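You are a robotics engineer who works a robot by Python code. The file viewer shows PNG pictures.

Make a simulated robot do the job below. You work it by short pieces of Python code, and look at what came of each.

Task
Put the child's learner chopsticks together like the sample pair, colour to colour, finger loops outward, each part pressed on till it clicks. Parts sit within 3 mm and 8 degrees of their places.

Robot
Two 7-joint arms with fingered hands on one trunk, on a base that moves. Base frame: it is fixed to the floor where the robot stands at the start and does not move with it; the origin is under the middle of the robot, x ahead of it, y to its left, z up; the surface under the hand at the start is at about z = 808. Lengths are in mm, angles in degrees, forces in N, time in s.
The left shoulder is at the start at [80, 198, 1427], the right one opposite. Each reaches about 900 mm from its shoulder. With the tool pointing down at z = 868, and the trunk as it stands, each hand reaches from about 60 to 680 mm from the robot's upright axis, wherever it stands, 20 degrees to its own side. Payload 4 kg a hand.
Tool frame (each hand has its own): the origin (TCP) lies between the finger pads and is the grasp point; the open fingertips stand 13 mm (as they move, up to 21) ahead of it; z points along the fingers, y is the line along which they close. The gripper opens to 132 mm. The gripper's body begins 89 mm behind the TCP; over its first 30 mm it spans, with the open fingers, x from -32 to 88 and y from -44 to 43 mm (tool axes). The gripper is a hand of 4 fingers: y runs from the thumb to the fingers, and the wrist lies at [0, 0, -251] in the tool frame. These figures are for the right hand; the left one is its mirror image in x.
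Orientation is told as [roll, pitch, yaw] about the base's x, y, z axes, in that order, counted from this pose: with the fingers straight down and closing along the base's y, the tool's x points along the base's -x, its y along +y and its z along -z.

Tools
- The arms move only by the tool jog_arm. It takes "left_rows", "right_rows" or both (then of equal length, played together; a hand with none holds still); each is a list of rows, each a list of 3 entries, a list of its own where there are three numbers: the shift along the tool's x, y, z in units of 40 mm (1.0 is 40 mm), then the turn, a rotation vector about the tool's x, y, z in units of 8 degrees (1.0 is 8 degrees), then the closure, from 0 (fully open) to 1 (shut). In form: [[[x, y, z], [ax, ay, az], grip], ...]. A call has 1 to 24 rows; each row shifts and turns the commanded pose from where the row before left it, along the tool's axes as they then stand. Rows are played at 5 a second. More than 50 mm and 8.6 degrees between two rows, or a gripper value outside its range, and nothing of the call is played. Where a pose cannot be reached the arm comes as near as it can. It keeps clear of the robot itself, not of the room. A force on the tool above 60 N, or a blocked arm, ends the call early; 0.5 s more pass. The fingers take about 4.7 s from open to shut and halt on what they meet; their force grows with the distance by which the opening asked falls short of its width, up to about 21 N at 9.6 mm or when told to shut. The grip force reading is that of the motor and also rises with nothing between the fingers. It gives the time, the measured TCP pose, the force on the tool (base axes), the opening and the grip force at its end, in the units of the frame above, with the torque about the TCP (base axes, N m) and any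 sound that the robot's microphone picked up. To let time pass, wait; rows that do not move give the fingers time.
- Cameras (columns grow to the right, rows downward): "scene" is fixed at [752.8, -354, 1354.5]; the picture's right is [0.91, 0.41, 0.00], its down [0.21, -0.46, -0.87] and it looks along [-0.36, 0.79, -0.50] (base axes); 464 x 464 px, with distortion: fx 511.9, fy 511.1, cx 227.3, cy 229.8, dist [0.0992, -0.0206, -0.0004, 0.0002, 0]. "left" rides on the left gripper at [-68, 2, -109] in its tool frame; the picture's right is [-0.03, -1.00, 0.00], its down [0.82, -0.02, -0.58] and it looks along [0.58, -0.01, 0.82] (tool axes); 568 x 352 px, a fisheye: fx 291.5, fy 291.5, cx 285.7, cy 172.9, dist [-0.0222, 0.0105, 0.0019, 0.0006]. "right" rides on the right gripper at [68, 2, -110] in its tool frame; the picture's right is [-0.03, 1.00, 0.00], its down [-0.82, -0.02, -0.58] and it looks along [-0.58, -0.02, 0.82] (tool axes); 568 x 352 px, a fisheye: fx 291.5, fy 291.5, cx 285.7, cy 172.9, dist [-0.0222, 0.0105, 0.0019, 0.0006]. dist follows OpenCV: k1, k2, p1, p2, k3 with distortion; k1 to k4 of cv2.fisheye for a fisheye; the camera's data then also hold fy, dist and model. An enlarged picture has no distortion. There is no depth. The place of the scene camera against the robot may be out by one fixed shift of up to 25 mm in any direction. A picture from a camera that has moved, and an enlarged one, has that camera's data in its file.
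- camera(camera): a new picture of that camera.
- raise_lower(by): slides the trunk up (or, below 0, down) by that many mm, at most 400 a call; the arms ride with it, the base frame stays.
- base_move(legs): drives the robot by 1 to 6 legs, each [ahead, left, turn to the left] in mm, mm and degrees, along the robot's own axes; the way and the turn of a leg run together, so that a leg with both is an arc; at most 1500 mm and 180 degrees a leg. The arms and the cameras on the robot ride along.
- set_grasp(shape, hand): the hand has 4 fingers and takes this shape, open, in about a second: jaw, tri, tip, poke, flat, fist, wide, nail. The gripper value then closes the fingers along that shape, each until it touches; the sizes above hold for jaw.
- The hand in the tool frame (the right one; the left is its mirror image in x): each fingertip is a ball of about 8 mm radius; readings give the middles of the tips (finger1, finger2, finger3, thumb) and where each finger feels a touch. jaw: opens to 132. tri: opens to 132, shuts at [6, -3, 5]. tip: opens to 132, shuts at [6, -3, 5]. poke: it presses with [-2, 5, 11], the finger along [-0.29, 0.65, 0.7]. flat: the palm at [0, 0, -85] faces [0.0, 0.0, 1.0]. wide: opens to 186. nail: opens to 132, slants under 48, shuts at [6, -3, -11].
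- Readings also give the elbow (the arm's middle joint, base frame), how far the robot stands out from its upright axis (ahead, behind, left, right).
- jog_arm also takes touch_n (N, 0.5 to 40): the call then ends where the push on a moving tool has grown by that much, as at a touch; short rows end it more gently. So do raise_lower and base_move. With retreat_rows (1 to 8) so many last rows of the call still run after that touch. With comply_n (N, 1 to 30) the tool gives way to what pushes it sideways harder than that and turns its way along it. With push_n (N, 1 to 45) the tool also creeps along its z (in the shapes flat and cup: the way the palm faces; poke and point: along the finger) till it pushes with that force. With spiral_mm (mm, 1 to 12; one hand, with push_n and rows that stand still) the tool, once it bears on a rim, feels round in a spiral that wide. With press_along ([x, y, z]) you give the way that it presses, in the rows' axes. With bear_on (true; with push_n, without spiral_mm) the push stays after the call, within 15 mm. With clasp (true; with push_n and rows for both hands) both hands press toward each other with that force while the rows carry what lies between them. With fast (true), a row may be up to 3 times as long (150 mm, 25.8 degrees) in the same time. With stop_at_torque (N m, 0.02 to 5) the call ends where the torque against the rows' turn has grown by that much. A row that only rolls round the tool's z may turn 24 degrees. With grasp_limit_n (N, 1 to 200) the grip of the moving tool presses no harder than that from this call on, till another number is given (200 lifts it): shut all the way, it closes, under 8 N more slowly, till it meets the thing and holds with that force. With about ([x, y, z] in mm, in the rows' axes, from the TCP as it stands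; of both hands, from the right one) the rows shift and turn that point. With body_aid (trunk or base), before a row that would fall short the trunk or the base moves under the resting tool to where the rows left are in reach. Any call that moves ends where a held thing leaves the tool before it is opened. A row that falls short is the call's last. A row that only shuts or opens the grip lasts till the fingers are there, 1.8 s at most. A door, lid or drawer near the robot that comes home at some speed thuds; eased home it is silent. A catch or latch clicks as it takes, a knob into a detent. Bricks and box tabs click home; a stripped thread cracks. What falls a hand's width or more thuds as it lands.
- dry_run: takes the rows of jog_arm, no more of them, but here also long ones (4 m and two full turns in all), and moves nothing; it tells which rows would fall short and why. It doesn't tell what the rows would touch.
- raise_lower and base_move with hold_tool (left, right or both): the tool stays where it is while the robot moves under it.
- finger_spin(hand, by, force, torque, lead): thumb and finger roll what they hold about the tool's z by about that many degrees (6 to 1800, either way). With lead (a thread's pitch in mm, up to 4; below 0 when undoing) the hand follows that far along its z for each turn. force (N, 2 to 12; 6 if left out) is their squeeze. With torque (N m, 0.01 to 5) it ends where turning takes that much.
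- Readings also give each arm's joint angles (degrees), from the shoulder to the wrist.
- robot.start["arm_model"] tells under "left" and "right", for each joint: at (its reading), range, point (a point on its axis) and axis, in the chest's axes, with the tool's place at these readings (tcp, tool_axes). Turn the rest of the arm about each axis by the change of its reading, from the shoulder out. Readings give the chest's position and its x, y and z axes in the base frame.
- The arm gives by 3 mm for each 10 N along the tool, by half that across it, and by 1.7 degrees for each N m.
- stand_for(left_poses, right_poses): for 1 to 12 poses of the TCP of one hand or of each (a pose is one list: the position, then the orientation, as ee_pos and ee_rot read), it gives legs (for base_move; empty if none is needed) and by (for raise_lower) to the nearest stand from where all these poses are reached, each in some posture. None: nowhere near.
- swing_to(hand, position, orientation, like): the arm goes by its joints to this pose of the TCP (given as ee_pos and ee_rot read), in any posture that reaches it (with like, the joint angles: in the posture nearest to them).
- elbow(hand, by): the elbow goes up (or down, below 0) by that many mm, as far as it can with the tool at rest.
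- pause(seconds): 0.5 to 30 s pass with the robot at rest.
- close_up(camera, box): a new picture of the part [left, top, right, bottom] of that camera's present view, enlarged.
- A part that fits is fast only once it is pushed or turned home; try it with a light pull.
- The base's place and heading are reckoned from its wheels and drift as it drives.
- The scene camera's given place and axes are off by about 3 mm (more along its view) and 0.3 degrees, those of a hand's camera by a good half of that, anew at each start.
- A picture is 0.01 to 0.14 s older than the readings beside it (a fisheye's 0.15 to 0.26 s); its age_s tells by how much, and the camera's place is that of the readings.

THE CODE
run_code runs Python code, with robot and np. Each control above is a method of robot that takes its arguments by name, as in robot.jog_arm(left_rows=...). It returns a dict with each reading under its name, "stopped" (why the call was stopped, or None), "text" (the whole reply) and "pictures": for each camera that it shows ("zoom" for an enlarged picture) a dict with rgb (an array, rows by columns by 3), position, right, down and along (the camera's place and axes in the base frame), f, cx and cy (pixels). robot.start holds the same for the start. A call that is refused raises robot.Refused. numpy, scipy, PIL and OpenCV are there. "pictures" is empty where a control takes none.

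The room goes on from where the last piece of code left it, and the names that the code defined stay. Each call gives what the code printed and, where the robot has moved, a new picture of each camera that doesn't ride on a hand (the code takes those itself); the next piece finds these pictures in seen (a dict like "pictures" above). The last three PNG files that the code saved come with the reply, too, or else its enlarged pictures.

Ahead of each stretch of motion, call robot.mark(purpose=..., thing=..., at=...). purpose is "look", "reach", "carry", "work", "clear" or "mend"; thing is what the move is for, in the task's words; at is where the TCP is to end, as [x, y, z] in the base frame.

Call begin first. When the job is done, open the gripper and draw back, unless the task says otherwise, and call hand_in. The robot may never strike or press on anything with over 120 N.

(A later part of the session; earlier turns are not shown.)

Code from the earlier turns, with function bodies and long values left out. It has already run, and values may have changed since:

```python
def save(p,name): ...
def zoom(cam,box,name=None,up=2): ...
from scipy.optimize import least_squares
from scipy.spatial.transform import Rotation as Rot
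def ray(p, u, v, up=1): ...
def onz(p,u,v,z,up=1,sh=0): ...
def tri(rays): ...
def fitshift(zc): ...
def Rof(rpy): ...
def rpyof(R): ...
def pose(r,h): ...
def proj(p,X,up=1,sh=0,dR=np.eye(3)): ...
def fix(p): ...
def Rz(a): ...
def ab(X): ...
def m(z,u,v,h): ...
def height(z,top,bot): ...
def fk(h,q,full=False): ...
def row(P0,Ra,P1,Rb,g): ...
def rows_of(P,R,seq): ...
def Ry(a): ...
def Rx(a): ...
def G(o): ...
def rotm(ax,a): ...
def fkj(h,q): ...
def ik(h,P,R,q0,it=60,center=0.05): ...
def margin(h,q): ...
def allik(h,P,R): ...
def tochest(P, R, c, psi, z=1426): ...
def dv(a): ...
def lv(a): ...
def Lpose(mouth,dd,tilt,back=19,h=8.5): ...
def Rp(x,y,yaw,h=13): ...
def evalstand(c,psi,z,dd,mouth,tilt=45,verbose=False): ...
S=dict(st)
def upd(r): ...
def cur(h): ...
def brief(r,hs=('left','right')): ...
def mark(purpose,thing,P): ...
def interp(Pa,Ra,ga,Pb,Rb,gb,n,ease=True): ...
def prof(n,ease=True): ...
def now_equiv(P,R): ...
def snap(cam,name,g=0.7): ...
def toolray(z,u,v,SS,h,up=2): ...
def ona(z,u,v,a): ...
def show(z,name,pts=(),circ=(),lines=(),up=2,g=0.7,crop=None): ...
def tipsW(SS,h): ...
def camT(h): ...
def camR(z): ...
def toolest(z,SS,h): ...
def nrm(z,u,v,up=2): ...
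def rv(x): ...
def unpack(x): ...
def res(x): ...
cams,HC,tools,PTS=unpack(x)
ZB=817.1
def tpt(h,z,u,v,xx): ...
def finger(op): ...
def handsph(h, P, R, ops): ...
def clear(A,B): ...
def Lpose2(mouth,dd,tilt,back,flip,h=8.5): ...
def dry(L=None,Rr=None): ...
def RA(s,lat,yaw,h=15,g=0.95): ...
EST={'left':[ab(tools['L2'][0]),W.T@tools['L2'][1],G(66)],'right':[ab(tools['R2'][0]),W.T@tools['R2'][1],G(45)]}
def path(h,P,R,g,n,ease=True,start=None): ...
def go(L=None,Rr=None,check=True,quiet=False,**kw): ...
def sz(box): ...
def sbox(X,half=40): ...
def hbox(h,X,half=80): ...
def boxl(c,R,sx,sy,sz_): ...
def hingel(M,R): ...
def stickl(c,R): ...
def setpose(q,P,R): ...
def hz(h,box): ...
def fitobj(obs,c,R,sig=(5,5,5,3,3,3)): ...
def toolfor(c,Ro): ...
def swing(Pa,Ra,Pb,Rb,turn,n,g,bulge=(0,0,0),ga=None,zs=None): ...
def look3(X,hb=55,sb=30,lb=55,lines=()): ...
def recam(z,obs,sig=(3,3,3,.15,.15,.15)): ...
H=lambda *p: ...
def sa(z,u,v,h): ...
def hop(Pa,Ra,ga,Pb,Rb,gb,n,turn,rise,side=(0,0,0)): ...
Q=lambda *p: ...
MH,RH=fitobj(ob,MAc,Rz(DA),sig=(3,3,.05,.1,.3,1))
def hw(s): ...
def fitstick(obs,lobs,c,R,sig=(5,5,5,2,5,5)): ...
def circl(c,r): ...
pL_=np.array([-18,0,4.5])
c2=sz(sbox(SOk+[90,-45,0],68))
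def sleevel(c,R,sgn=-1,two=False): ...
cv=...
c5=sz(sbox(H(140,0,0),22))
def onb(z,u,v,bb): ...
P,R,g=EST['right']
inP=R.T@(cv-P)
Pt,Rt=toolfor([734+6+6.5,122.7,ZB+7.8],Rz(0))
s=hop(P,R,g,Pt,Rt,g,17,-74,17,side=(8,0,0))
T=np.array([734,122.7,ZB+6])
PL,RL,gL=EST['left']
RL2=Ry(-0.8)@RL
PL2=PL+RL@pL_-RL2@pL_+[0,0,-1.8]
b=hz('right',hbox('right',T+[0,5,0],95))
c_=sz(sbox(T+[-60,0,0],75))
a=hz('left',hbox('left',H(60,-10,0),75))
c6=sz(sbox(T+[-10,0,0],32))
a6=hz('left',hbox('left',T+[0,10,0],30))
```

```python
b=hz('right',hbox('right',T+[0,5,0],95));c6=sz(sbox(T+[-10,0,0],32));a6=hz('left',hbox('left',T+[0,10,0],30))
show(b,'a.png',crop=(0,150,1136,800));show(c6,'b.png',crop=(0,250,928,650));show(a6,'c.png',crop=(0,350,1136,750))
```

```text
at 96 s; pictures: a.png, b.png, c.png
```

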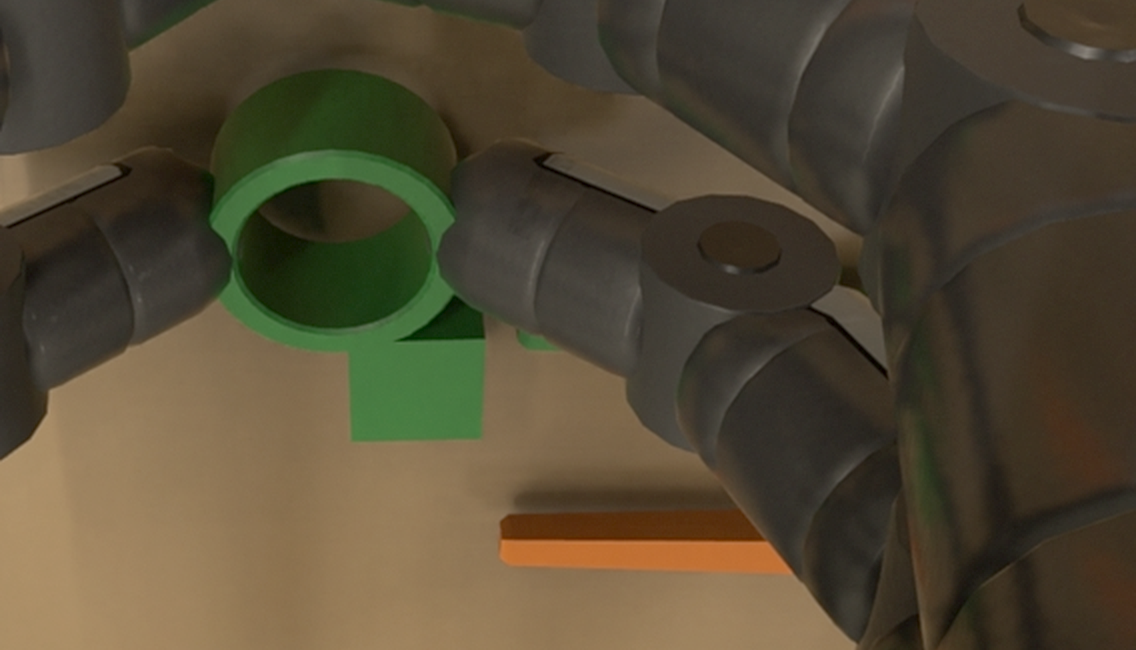

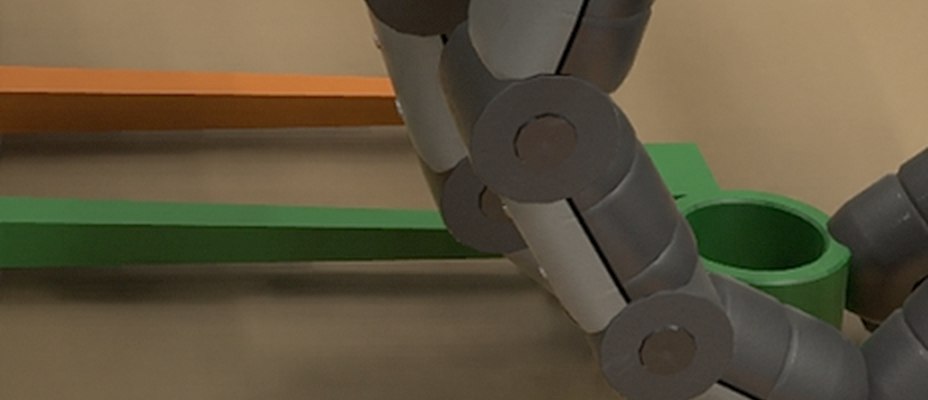

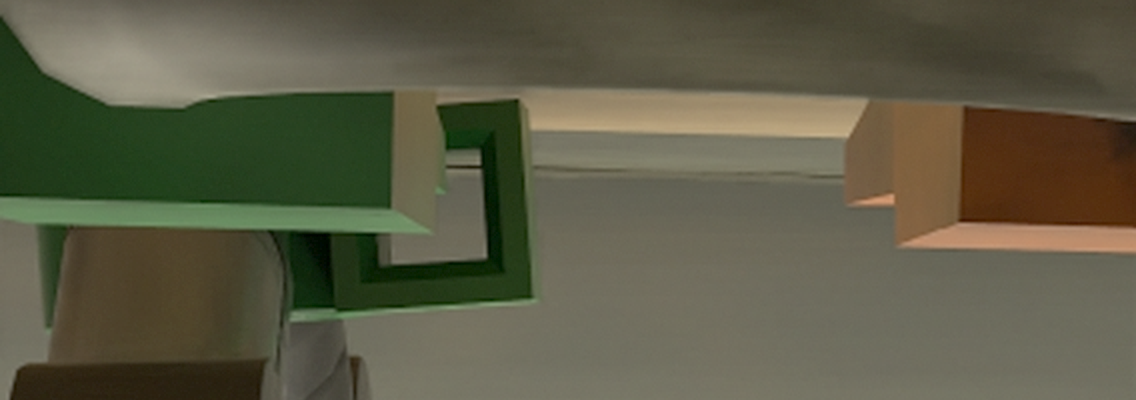

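```python
def fitthread(b,c,hob,sob,tips_h,tips_s,c0,tip0):
    P,R=b['tool']
    def res(x):
        q=setpose(b,P+x[:3],R);cv=c0+x[3:6];Rv=rv(x[6:9]);tip=tip0+x[9:12];out=[]
        for z,ob in((q,hob),(c,sob)):
            for p,uv in ob:
                o,d=ray(z,*uv,2);out+=list(np.cross(cv+Rv@np.array(p)-o,d)/0.15)
        for p,uv in tips_h:
            o,d=ray(q,*uv,2);out+=list(np.cross(tip+np.array(p)-o,d)/0.15)
        for p,uv in tips_s:
            X=onb(c,*uv,tip[1]+p[1]);out.append((X[2]-tip[2]-p[2])/0.2)
        return np.r_[out,x[:3]/1.2,x[3:]/8]
    f=least_squares(res,np.zeros(12));x=f.x;rms=np.sqrt(np.mean(f.fun**2))*.15
    print('cam',x[:3],'sleeve',c0+x[3:6]-[0,0,ZB],x[6:9],'tip',tip0+x[9:12]-[0,0,ZB],'rms',rms)
    return c0+x[3:6],rv(x[6:9]),tip0+x[9:12],rms
cv,Rv,tip,rms=fitthread(b,c6,[((-6.5,-6.75,6.75),(485,488)),((-6.5,6.75,6.75),(481,588)),((6.5,6.75,6.75),(352,591)),((7.5,-17.3,6.3),(334,403))],[((6.5,6.75,6.75),(696,393)),((7.5,-17.3,6.3),(755,484))],
 [((0,29.7,1.7),(502,703))],[((0,29.7-2.1,2.1),(395,348)),((0,-2.1,2.1),(440,479))],np.array([746.5,122.7,ZB+7.8]),T)
e=Rot.from_matrix(Rv).as_euler('xyz',degrees=True)
assert rms<0.15 and abs(cv[1]-tip[1])<3 and 4.5<tip[2]-ZB<10 and np.abs(e).max()<9
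P,R,g=EST['right'];inP=R.T@(cv-P);inR=R.T@Rv
zt=max(tip[2],ZB+7.3)
Pt,Rt=toolfor([tip[0]+6.5+1.5,tip[1],zt],Rx(-2))
gg=G(15)
s=[(p,R_,gg) for p,R_,_ in path('right',Pt,Rt,None,3)]+[(Pt-[k,0,0],Rt,gg) for k in(2,5,9,13,17,21)]
mark('work','green finger loop onto the green chopstick',s[-1][0])
go(Rr=s,touch_n=4)
b=hz('right',hbox('right',T+[-20,5,0],95));c_=sz(sbox(T+[-60,0,0],75));a6=hz('left',hbox('left',T+[0,10,0],30))
show(b,'a.png',crop=(0,150,1136,800));show(c_,'b.png',crop=(0,250,928,650));show(a6,'c.png',crop=(0,350,1136,750))
```

```text
cam [0.1  0.25 0.5 ] sleeve [746.23 121.42   8.57] [-6.31 -0.07  1.54] tip [735.69 123.45   4.62] rms 0.07711130465474442
t 98.1 stopped stopped in row 6 (right hand): the force on the tool changed by as much as was asked; the commanded pose now lies on the row's line, as far along as the tool got
left P [575.51 136.8  842.9 ] rpy [   0.6    62.4  -179.49] F [0.71 0.12 0.2 ] T [0.   0.01 0.  ] open 33.2 gf 21.4 
  tips [[-17.7, 27.0, 4.6], [17.8, 5.8, -0.8], [17.2, -6.7, -2.3], [-18.0, -27.3, 4.4]] q [-48.6, -35.9, 19.3, 101.9, 111.4, 52.2, 143.2]
right P [750.18  87.23 833.3 ] rpy [-0.4  -1.   90.11] F [1.92 0.11 0.7 ] T [-0.04 -0.01  0.04] open 20.1 gf 15.5 
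  tips [[18.0, 2.3, -1.7], [-18.3, 16.0, 3.8], [-17.6, -17.0, 4.3], [17.5, -9.8, 1.5]] q [-15.8, 23.3, 30.5, 39.4, 143.9, 112.9, -13.2]
  left_touch : [[-18.4, 21.4, 4.8], None, None, [-18.2, -21.7, 5.5]]
  right_touch : [None, [-17.7, 11.3, 4.1], [-17.5, -11.0, 3.9], None]
  right joints allow a turn about the tool's z of : [190.0, -160.0]
  stopped in row 6 (right hand) : the force on the tool changed by as much as was asked; the commanded pose now lies on the row's line, as far along as the tool got
 meas-est left [ 1.34 -1.08  2.01] [-0.28 -0.1  -0.03]
 meas-est right [0. 0. 0.] [0. 0. 0.]
at 98 s; pictures: scene, a.png, b.png, c.png
```

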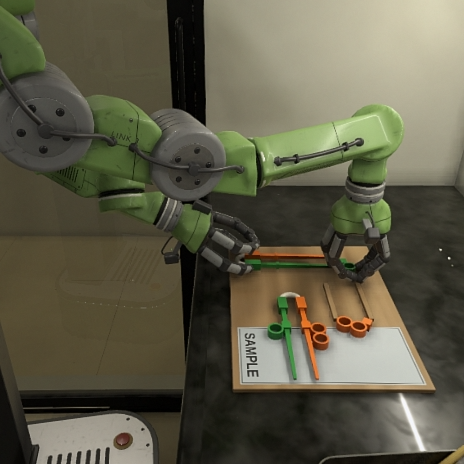

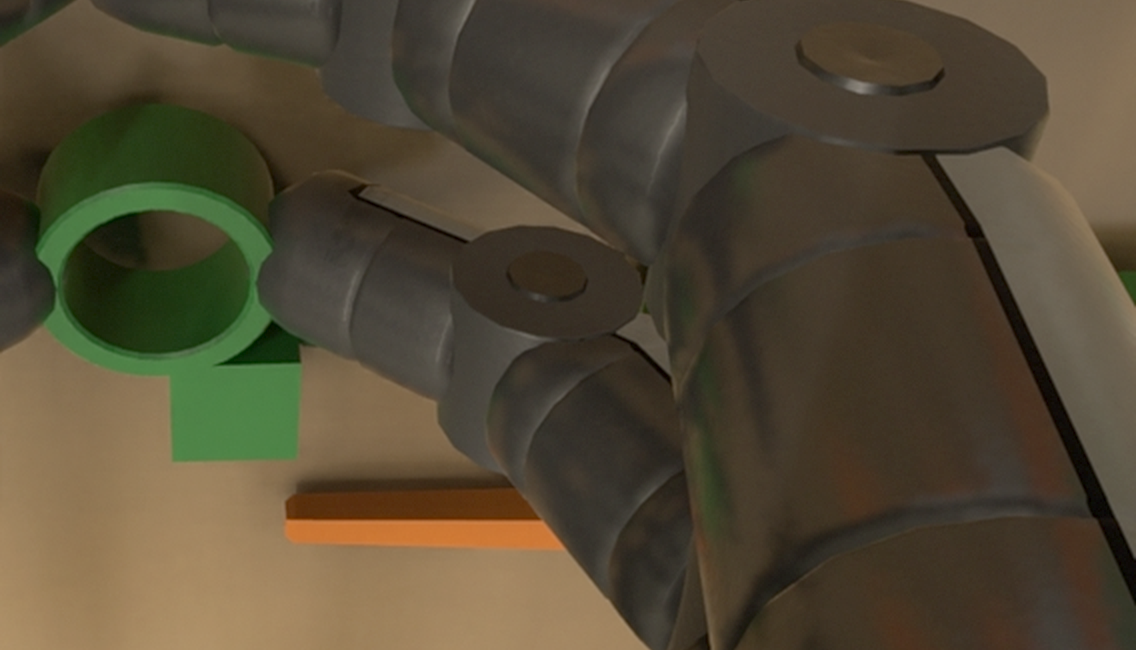

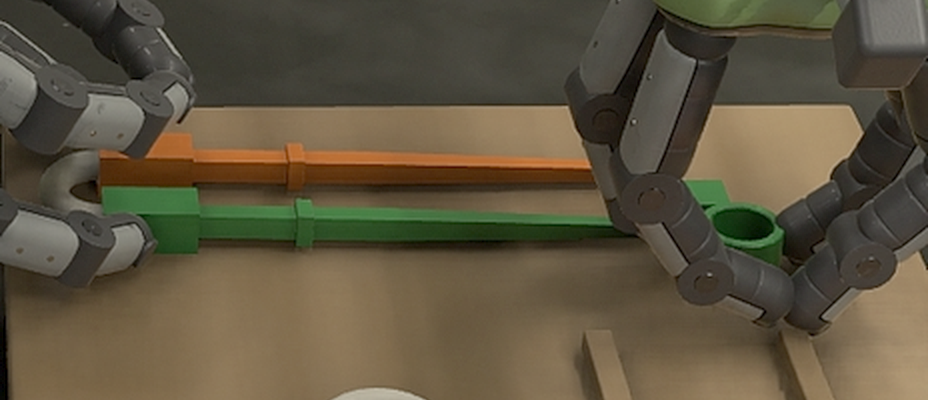

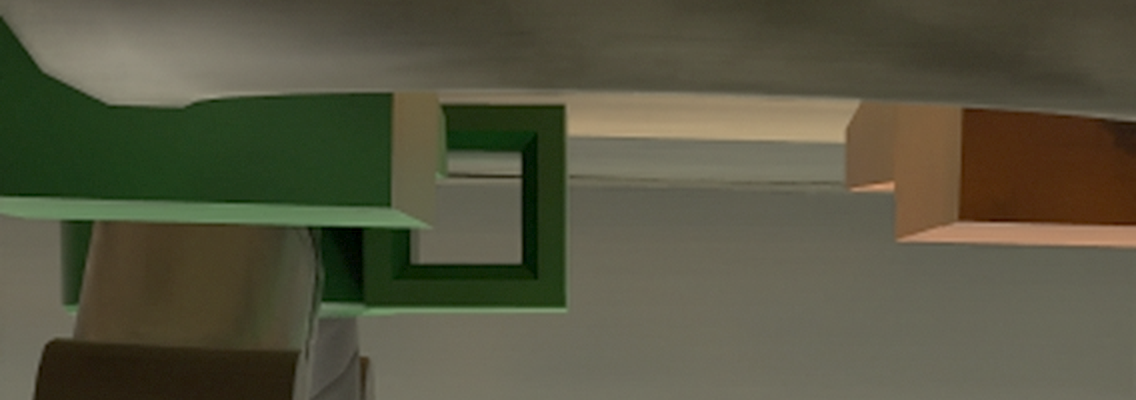

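```python
P,R,g=EST['right']
mark('mend','green finger loop',P+[4,0,0])
go(Rr=[(P+[2,0,0],R,g),(P+[4.5,0,0],R,g)],quiet=True)
PL,RL,gL=EST['left'];RL2=Ry(-2.0)@RL;PL2=PL+RL@pL_-RL2@pL_+[0,0,-2.0]
mark('mend','hinge, tips raised',PL2)
go(path('left',PL2,RL2,None,2))
b=hz('right',hbox('right',T+[0,5,0],95));c6=sz(sbox(T+[-10,0,0],32));a6=hz('left',hbox('left',T+[0,10,0],30))
show(b,'a.png',crop=(0,0,1136,800));show(c6,'b.png',crop=(0,0,928,650));show(a6,'c.png',crop=(0,350,1136,750))
```

```text
t 100.1 stopped stopped in row 2 (right hand): the held thing left the tool; the commanded pose is now the measured one
left P [574.16 135.99 842.9 ] rpy [   0.3    64.2  -179.69] F [-0.71  1.09  3.5 ] T [-0.    0.01  0.  ] open 33.3 gf 20.6 
  tips [[-17.7, 27.0, 4.6], [17.9, 5.2, -0.9], [18.6, -6.3, -2.3], [-17.4, -26.8, 5.0]] q [-49.4, -35.4, 18.1, 101.4, 107.8, 51.5, 147.1]
right P [753.87  87.85 830.6 ] rpy [-0.1  -1.4  89.61] F [ 0.27 -0.12  2.3 ] T [-0.02 -0.02  0.01] open 18.4 gf 9.3 
  tips [[18.6, 5.9, 0.9], [-18.3, 17.4, 4.6], [-17.6, -17.0, 4.3], [17.5, -9.5, 1.4]] q [-15.3, 24.9, 29.1, 38.4, 144.8, 111.9, -12.7]
  left_touch : [[-18.8, 22.3, 4.6], None, None, [-18.0, -21.6, 5.0]]
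  right_touch : [None, [-18.1, 10.6, 4.2], [-17.3, -12.3, 4.4], [20.3, -6.1, 5.9]]
  left joints allow a turn about the tool's z of : [340.0, -20.0]
  stopped in row 2 (right hand) : the held thing left the tool; the commanded pose is now the measured one
 meas-est left [0. 0. 0.] [0. 0. 0.]
 meas-est right [-0.81  0.63 -2.7 ] [ 0.4   0.3  -0.49]
at 100 s; pictures: scene, a.png, b.png, c.png
```

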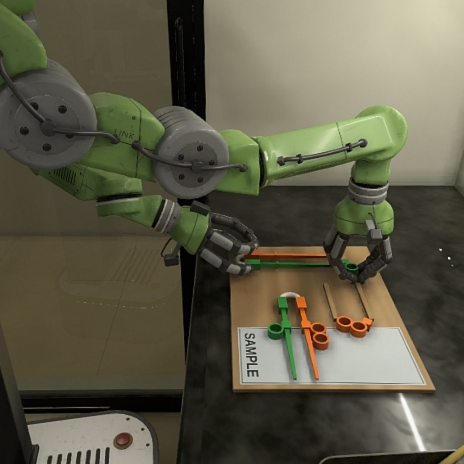

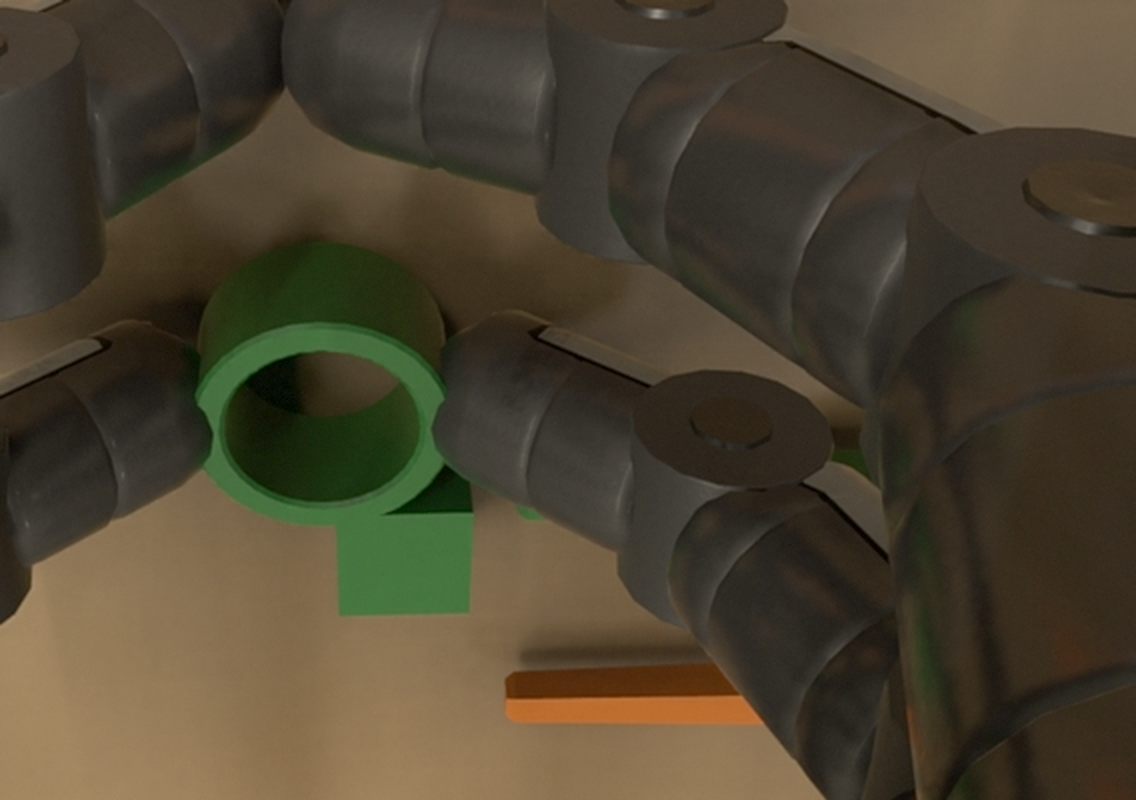

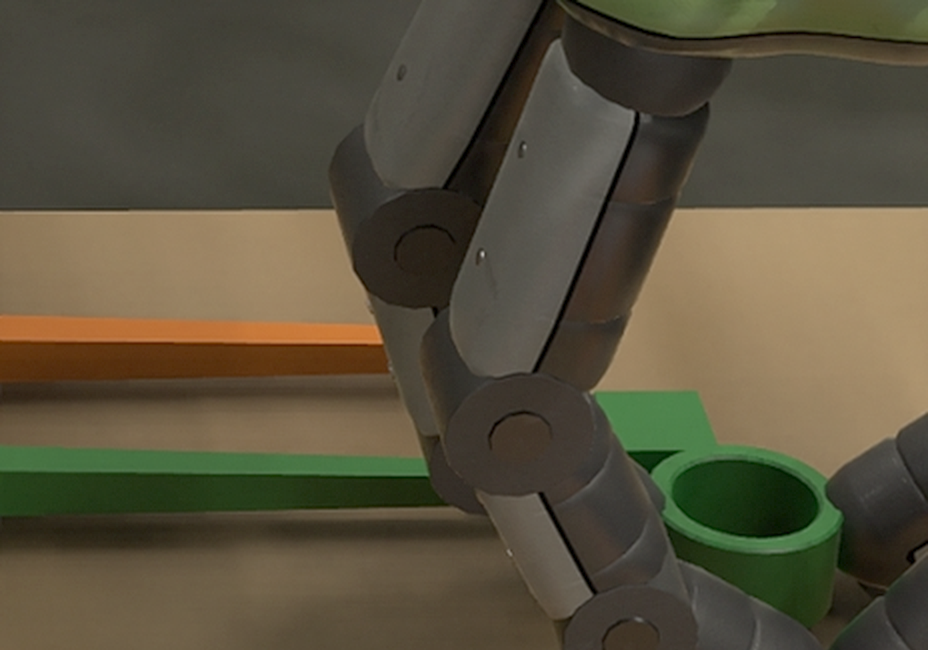

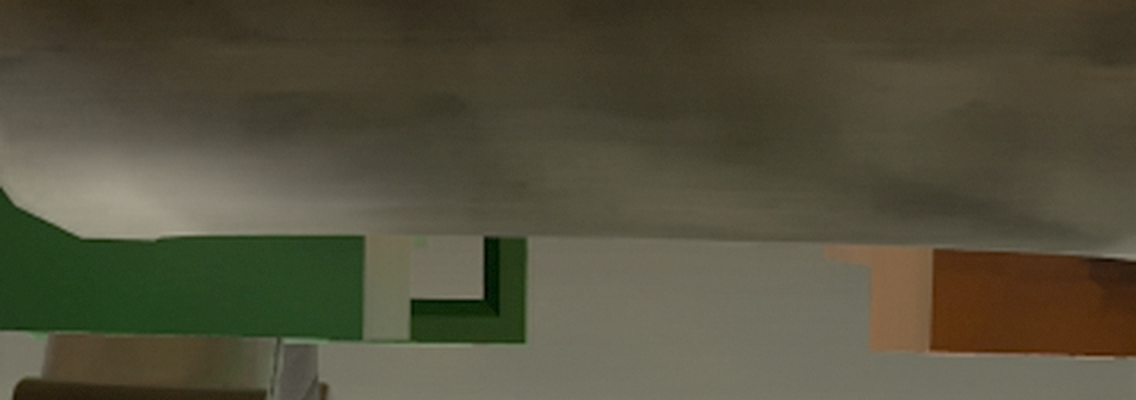

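```python
cv,Rv,tip,rms=fitthread(b,c6,[((-6.5,-6.75,6.75),(473,512)),((-6.5,6.75,6.75),(469,612)),((6.5,6.75,6.75),(340,615)),((7.5,-17.3,6.3),(321,426))],[((6.5,6.75,6.75),(696,391)),((7.5,-17.3,6.3),(745,496))],
 [((0,29.7,1.7),(507,710))],[((0,29.7-2.1,2.1),(380,344)),((0,-2.1,2.1),(428,476))],np.array([746.5,122.7,ZB+7.8]),T)
e=Rot.from_matrix(Rv).as_euler('xyz',degrees=True)
assert rms<0.15 and abs(cv[1]-tip[1])<3 and 4.6<tip[2]-ZB<10 and np.abs(e).max()<9
P,R,g=EST['right'];P=cur('right')[0];EST['right'][0]=P
R2=Rz(-e[2])@Rx(-2.5)@R
ct=np.array([tip[0]+6.5+1.5,tip[1],max(tip[2],ZB+6.6)])
Pt=ct-R2@R.T@(cv-P)
print(Pt-P)
s=path('right',Pt,R2,None,2)+[(Pt-[k,0,-z_],R2,g) for k,z_ in((2.5,0),(5.5,0),(9,0.3),(13,1),(17,1.6),(21,2))]
mark('work','green finger loop onto the green chopstick',s[-1][0])
go(Rr=s,touch_n=5)
b=hz('right',hbox('right',T+[-10,5,0],95));c_=sz(sbox(T+[-60,0,0],75));a6=hz('left',hbox('left',T+[0,10,0],30))
show(b,'a.png',crop=(0,150,1136,800));show(c_,'b.png',crop=(0,250,928,650));show(a6,'c.png',crop=(0,350,1136,850))
```

```text
cam [-1.55 -0.13 -0.97] sleeve [745.92 122.25   8.12] [-1.52 -0.51  0.15] tip [734.   122.08   6.07] rms 0.06685176883023042
[-4.02  0.08 -0.03]
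t 101.1 stopped stopped in row 2 (right hand): the held thing left the tool; the commanded pose is now the measured one
left P [574.25 135.95 842.8 ] rpy [   0.2    64.2  -179.79] F [-0.6   0.38  3.2 ] T [ 0.01  0.03 -0.07] open 33.3 gf 21.2 
  tips [[-17.6, 26.6, 3.6], [17.9, 5.2, -0.9], [18.6, -6.3, -2.3], [-17.4, -26.8, 5.0]] q [-49.5, -35.4, 18.1, 101.4, 107.8, 51.6, 147.1]
right P [753.92  85.08 830.6 ] rpy [-0.1  -0.4  89.61] F [0.93 0.35 2.3 ] T [ 0.02  0.   -0.02] open 18.4 gf 8.4 
  tips [[18.0, 4.4, 0.1], [-18.3, 17.4, 4.6], [-17.6, -17.0, 4.3], [17.5, -9.5, 1.4]] q [-15.9, 25.0, 29.2, 38.0, 143.5, 112.4, -12.5]
  left_touch : [[-19.4, 21.7, 5.2], None, None, [-17.8, -22.3, 4.3]]
  right_touch : [None, [-17.8, 10.8, 3.7], [-18.0, -11.7, 3.8], [19.9, -8.2, 8.6]]
  right joints allow a turn about the tool's z of : [180.0, -160.0]
  stopped in row 2 (right hand) : the held thing left the tool; the commanded pose is now the measured one
 meas-est left [ 0.09 -0.04 -0.1 ] [ 0.04  0.   -0.01]
 meas-est right [0. 0. 0.] [0. 0. 0.]
at 101 s; pictures: scene, a.png, b.png, c.png
```

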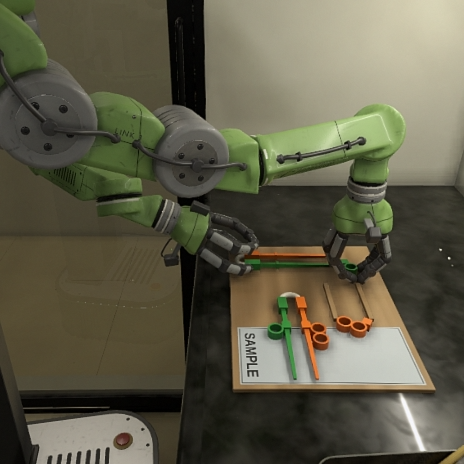

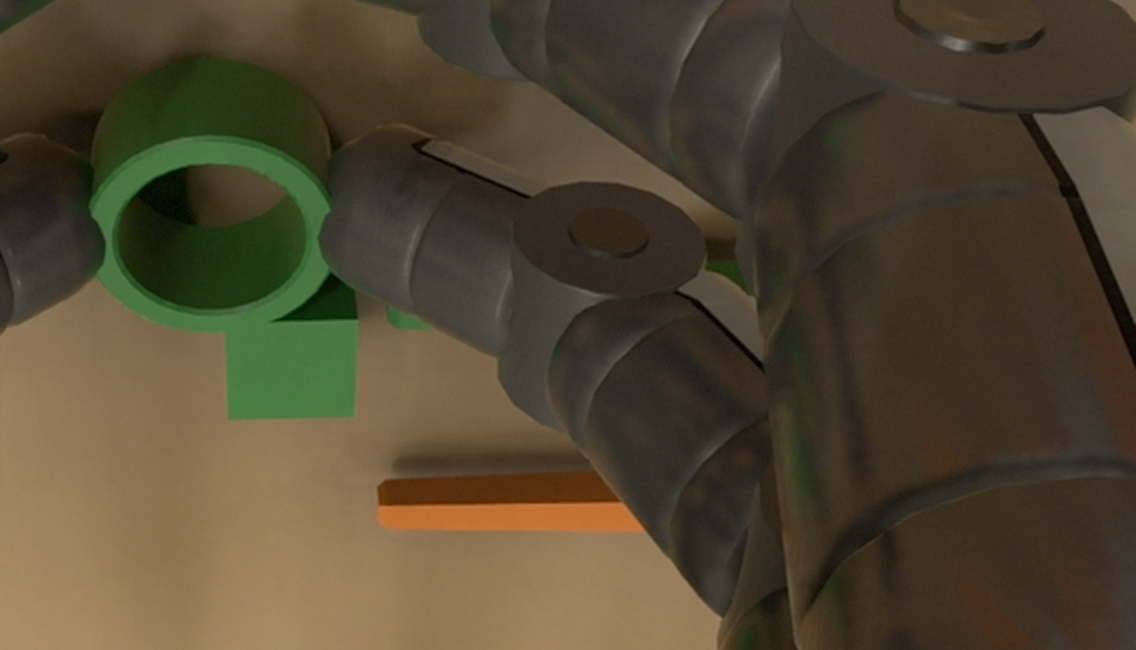

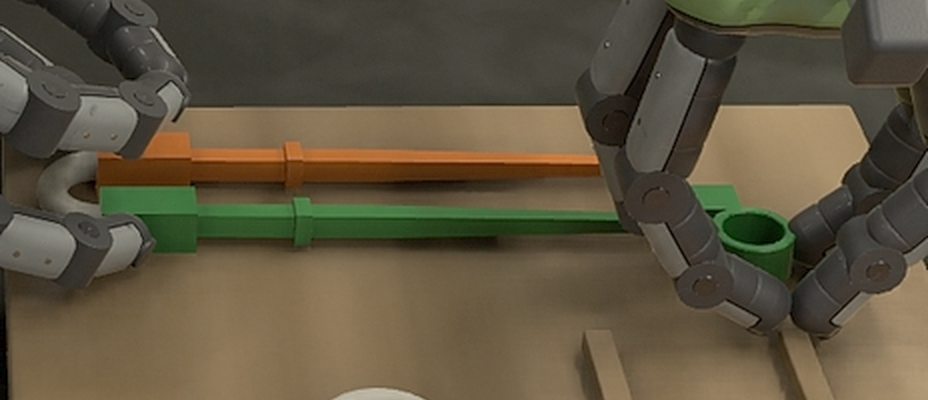

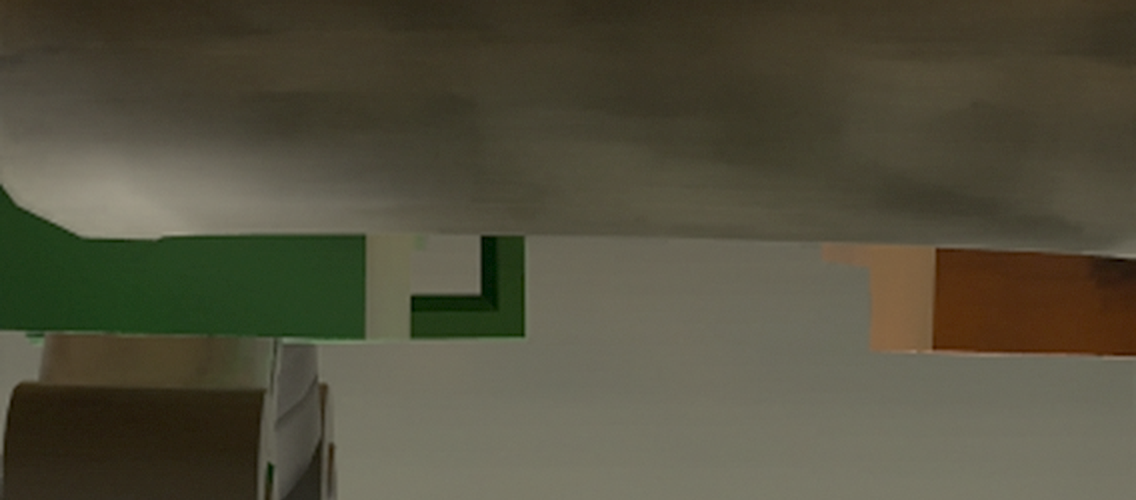

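```python
cv,Rv,tip,rms=fitthread(b,c_,[((-6.5,-6.75,6.75),(359,469)),((-6.5,6.75,6.75),(354,566)),((6.5,6.75,6.75),(229,569)),((7.5,-17.3,6.3),(211,386))],[((6.5,6.75,6.75),(731,435)),((7.5,-17.3,6.3),(755,479))],
 [((0,29.7,1.7),(379,666))],[((0,29.7-2.1,2.1),(596,412.5)),((0,-2.1,2.1),(616,471))],np.array([746.5,122.7,ZB+7.8]),T)
e=Rot.from_matrix(Rv).as_euler('xyz',degrees=True)
assert rms<0.2 and abs(cv[1]-tip[1])<3 and 4.6<tip[2]-ZB<10 and np.abs(e).max()<9
P,R,g=EST['right']
R2=Rx(-3.5)@R
ct=np.array([tip[0]+6.5+2,tip[1],max(tip[2],ZB+7.2)])
Pt=ct-R2@R.T@(cv-P)
print(Pt-P)
g=G(12)
s=[(Pt,R2,g)]+[(Pt-[k,0,-z_],R2,g) for k,z_ in((1.5,0),(4,0),(7,0),(10.5,0.3),(14,0.8),(18,1.3),(22,1.6))]
mark('work','green finger loop onto the green chopstick',s[-1][0])
go(Rr=s,touch_n=6)
b=hz('right',hbox('right',T+[-10,5,0],95));c_=sz(sbox(T+[-60,0,0],75));a6=hz('left',hbox('left',T+[0,10,0],30))
show(b,'a.png',crop=(0,150,1136,800));show(c_,'b.png',crop=(0,250,928,650));show(a6,'c.png',crop=(0,350,1136,850))
```

```text
cam [-2.8   1.43  1.5 ] sleeve [744.09 120.63   8.66] [-2.6   0.23  0.52] tip [734.11 119.87   7.51] rms 0.15288429567605827
[-1.48 -0.4   1.01]
t 103.2 stopped None
left P [576.13 136.96 842.1 ] rpy [   0.2    64.2  -179.79] F [1.43 0.01 2.4 ] T [-0.03  0.    0.  ] open 33.2 gf 21.0 
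  tips [[-17.6, 26.6, 3.6], [17.8, 5.6, -0.6], [18.6, -6.3, -2.3], [-17.4, -26.8, 5.0]] q [-49.5, -35.4, 18.1, 101.5, 107.7, 51.6, 147.1]
right P [727.98  87.23 833.1 ] rpy [ 0.    3.   89.81] F [-0.24 -0.77 -0.6 ] T [-0.02  0.01  0.03] open 18.5 gf 11.3 
  tips [[17.9, 1.0, -1.6], [-18.5, 15.0, 3.8], [-17.6, -17.0, 4.3], [17.9, -9.1, 1.9]] q [-18.4, 19.6, 34.0, 40.7, 137.8, 117.5, -13.1]
  left_touch : [[-18.7, 22.5, 5.2], None, None, [-18.1, -21.4, 5.3]]
  right_touch : [None, [-18.2, 10.7, 4.0], [-18.5, -12.2, 4.3], None]
  right joints allow a turn about the tool's z of : [190.0, -170.0]
 meas-est left [ 1.98  0.97 -0.8 ] [ 0.04  0.   -0.01]
 meas-est right [-2.46  2.55 -0.11] [0.1  0.12 0.19]
at 103 s; pictures: scene, a.png, b.png, c.png
```

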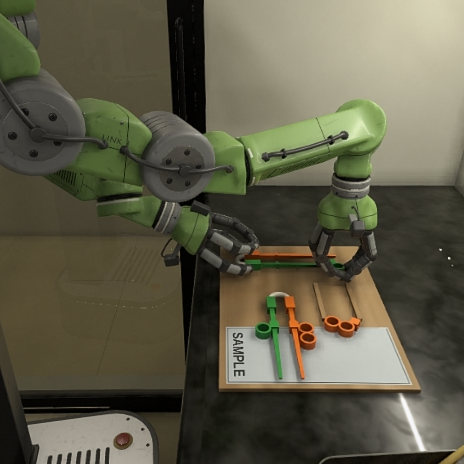

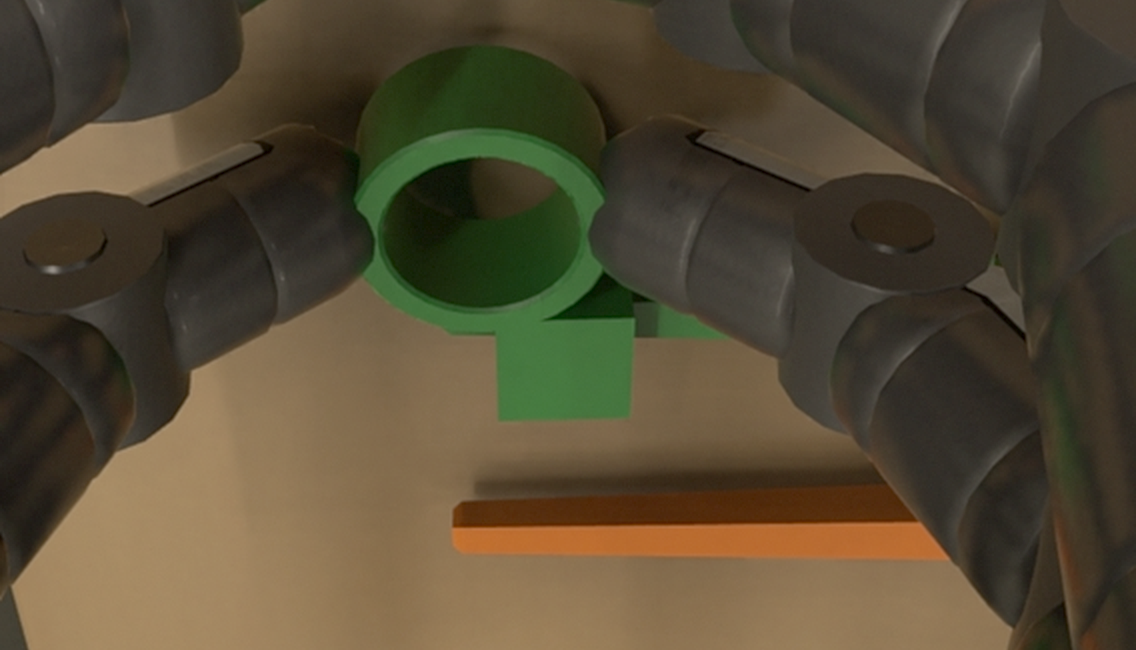

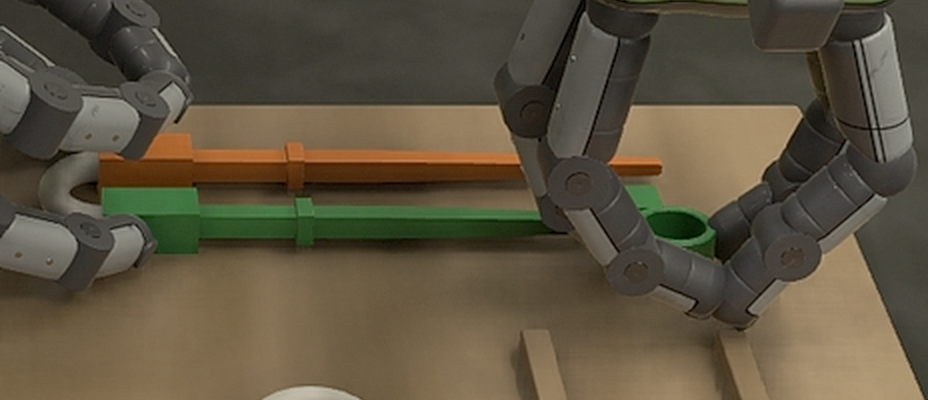

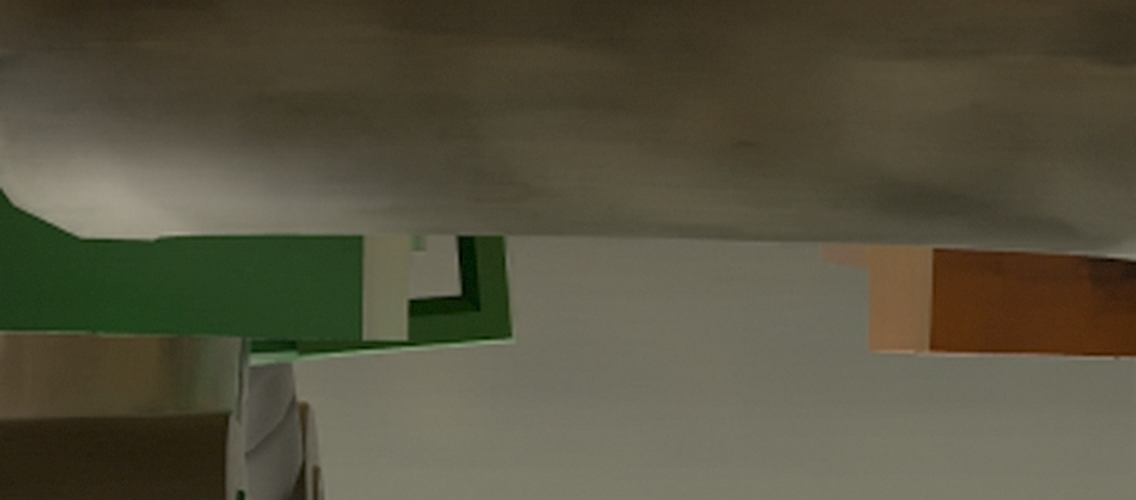

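```python
P,R,g=EST['right'];PL,RL,gL=EST['left']
mark('mend','chopsticks and green finger loop, lifted clear of the board',P+[0,0,8])
go(path('left',PL+[0,0,8],None,None,3),path('right',P+[0,0,8],None,None,3))
b=hz('right',hbox('right',T+[-10,5,8],95));c_=sz(sbox(T+[-60,0,8],75));z1=sz([210,225,440,400])
show(b,'a.png',crop=(0,150,1136,800));show(c_,'b.png',crop=(0,250,928,650));show(z1,'c.png')
```

```text
t 104.5 stopped None
left P [573.18 136.99 850.7 ] rpy [   0.2    64.2  -179.79] F [ 0.53 -1.01 -0.9 ] T [ 0.01 -0.03 -0.02] open 35.5 gf 9.2 
  tips [[-18.4, 27.4, 4.9], [18.1, 13.0, 1.8], [17.9, -13.5, 1.5], [-18.7, -27.8, 5.8]] q [-49.6, -36.2, 18.9, 102.7, 108.5, 52.5, 145.5]
right P [728.81  86.63 842.7 ] rpy [ 0.    3.   89.71] F [-0.22 -0.23 -0.7 ] T [-0.    0.02  0.  ] open 22.8 gf 8.7 
  tips [[17.7, 10.6, 2.6], [-18.1, 16.6, 4.7], [-18.0, -17.9, 4.6], [18.1, -14.3, 2.9]] q [-18.3, 19.0, 35.4, 40.9, 136.8, 119.3, -14.0]
  left_touch : [[-17.9, 22.6, 4.7], None, None, [-19.2, -22.3, 5.1]]
  right_touch : [None, [-17.4, 11.0, 4.5], [-17.4, -12.1, 4.1], None]
  left joints allow a turn about the tool's z of : [340.0, -30.0]
  right joints allow a turn about the tool's z of : [190.0, -160.0]
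 meas-est left [-0.98  0.99 -0.2 ] [ 0.04  0.   -0.01]
 meas-est right [-1.63  1.96  1.49] [0.1  0.12 0.09]
at 105 s; pictures: scene, a.png, b.png, c.png
```

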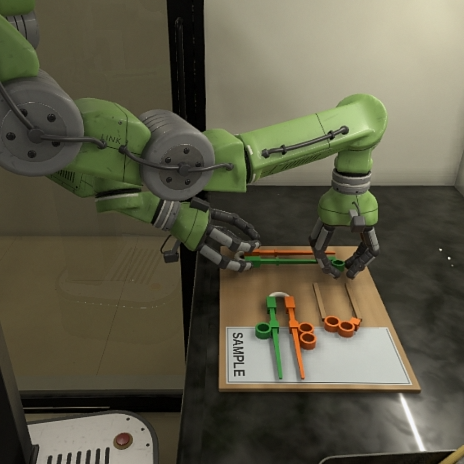

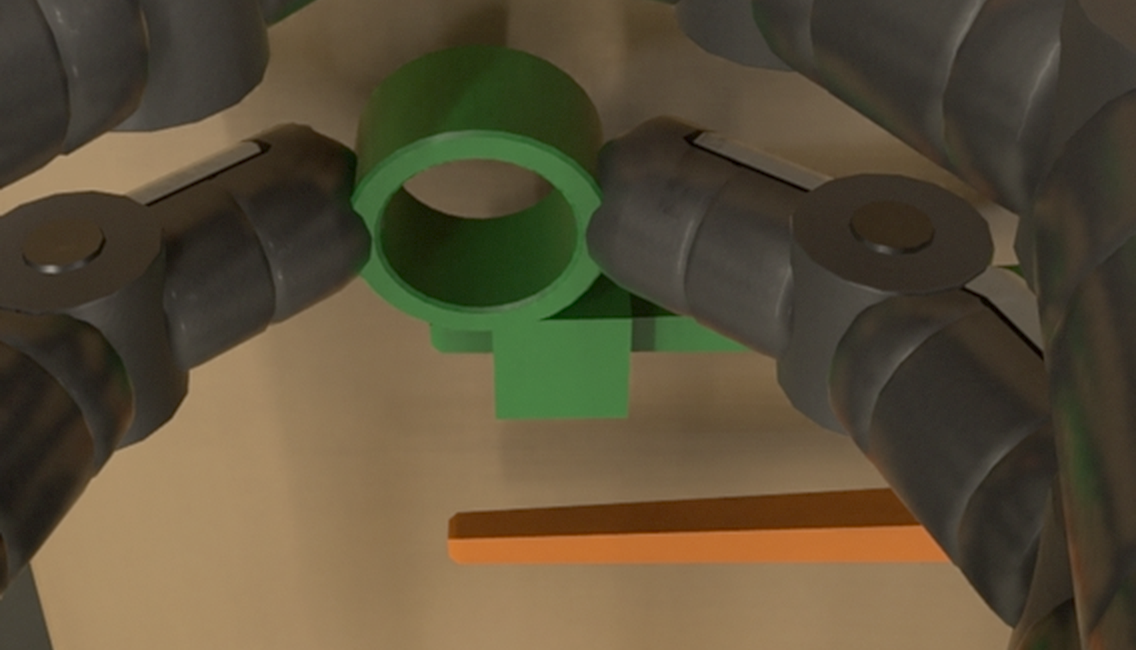

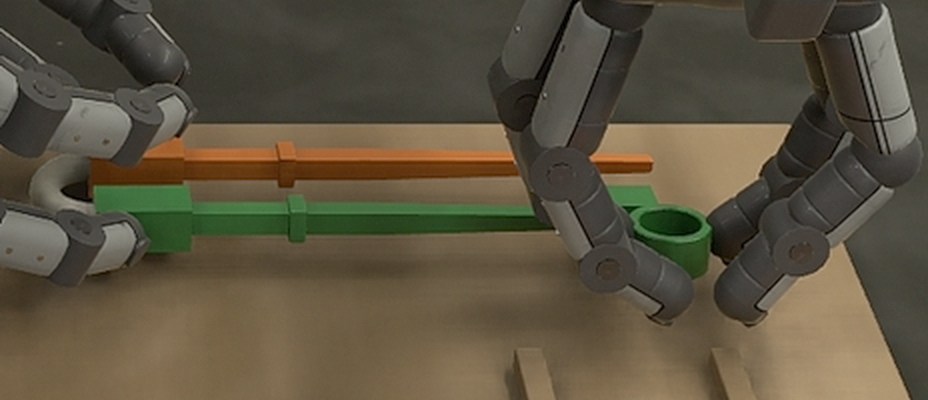

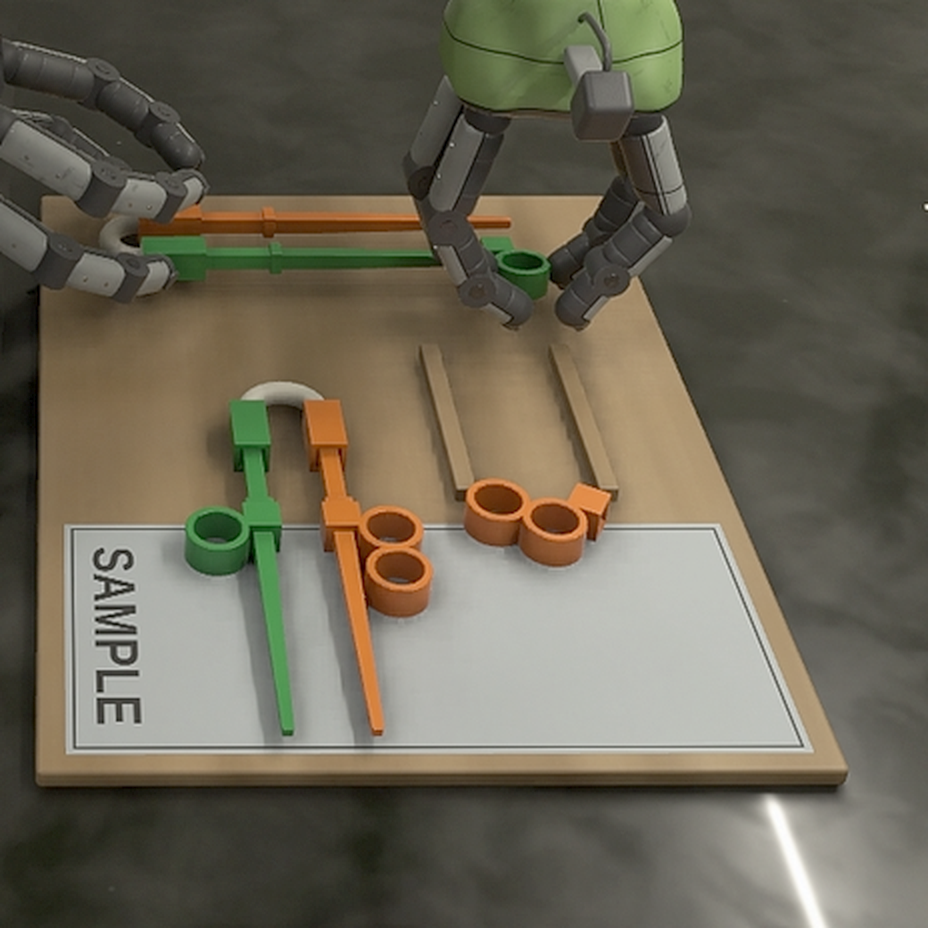

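```python
print('card corner now',sa(z1,65,755,0),sa(z1,813,752,0),'was',ab(PTS['card_nl']),ab(PTS['card_nr']))
PL,RL,gL=EST['left']
mark('work','hinge, held firm',PL)
go([(PL,RL,G(30)),(PL,RL,1.0)],grasp_limit_n=200,quiet=True);print(S['left_finger_force'],S['stopped'])
P,R,g=EST['right'];g=G(15)
cin=R.T@Rx(-3.5)@(cv-np.array([753.92,85.08,830.6]));c0=P+R@cin
s=[]
for t in prof(9):
    Rk=Rx(5*min(1,t*1.4))@R;s.append((c0+np.array([-54*t,1.0*t,0])-Rk@cin,Rk,g))
mark('work','green finger loop onto the green chopstick',s[-1][0])
go(Rr=s,touch_n=5)
X=np.array([650,125,ZB+15])
b=hz('right',[200,60,520,300]);c_=sz(sbox(X,55));a6=hz('left',hbox('left',X+[0,-10,15],70))
show(b,'a.png');show(c_,'b.png');show(a6,'c.png')
```

```text
card corner now [ 529.13 -153.06  817.1 ] [ 778.16 -152.65  817.1 ] was [ 548.99 -154.09  817.19] [ 797.95 -152.14  817.04]
9.3 None
t 108.5 stopped None
left P [573.07 137.48 851.1 ] rpy [   0.2    64.2  -179.79] F [ 0.41 -0.07  0.4 ] T [ 0.03 -0.01 -0.01] open 34.6 gf 9.3 
  tips [[-18.4, 27.4, 4.9], [18.1, 13.0, 1.8], [17.9, -13.5, 1.5], [-18.7, -27.8, 5.8]] q [-49.5, -36.3, 18.9, 102.7, 108.6, 52.4, 145.4]
right P [676.22  87.95 837.8 ] rpy [-0.3  -1.7  89.71] F [-0.76  0.02  0.2 ] T [0.04 0.01 0.02] open 18.0 gf 4.0 
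  tips [[17.5, 6.1, 1.1], [-18.0, 15.6, 4.6], [-17.9, -16.9, 5.0], [19.0, -12.0, 1.6]] q [-19.0, 2.8, 43.8, 53.7, 138.6, 123.3, -15.3]
  left_touch : [[-17.6, 22.2, 3.9], None, None, [-19.2, -22.1, 5.1]]
  right_touch : [None, [-18.3, 10.5, 3.8], [-18.4, -12.1, 6.0], None]
  right joints allow a turn about the tool's z of : [190.0, -160.0]
 meas-est left [-1.08  1.48  0.2 ] [ 0.04  0.   -0.01]
 meas-est right [-0.22  2.75 -0.32] [-0.2  -0.21  0.09]
at 109 s; pictures: scene, a.png, b.png, c.png
```

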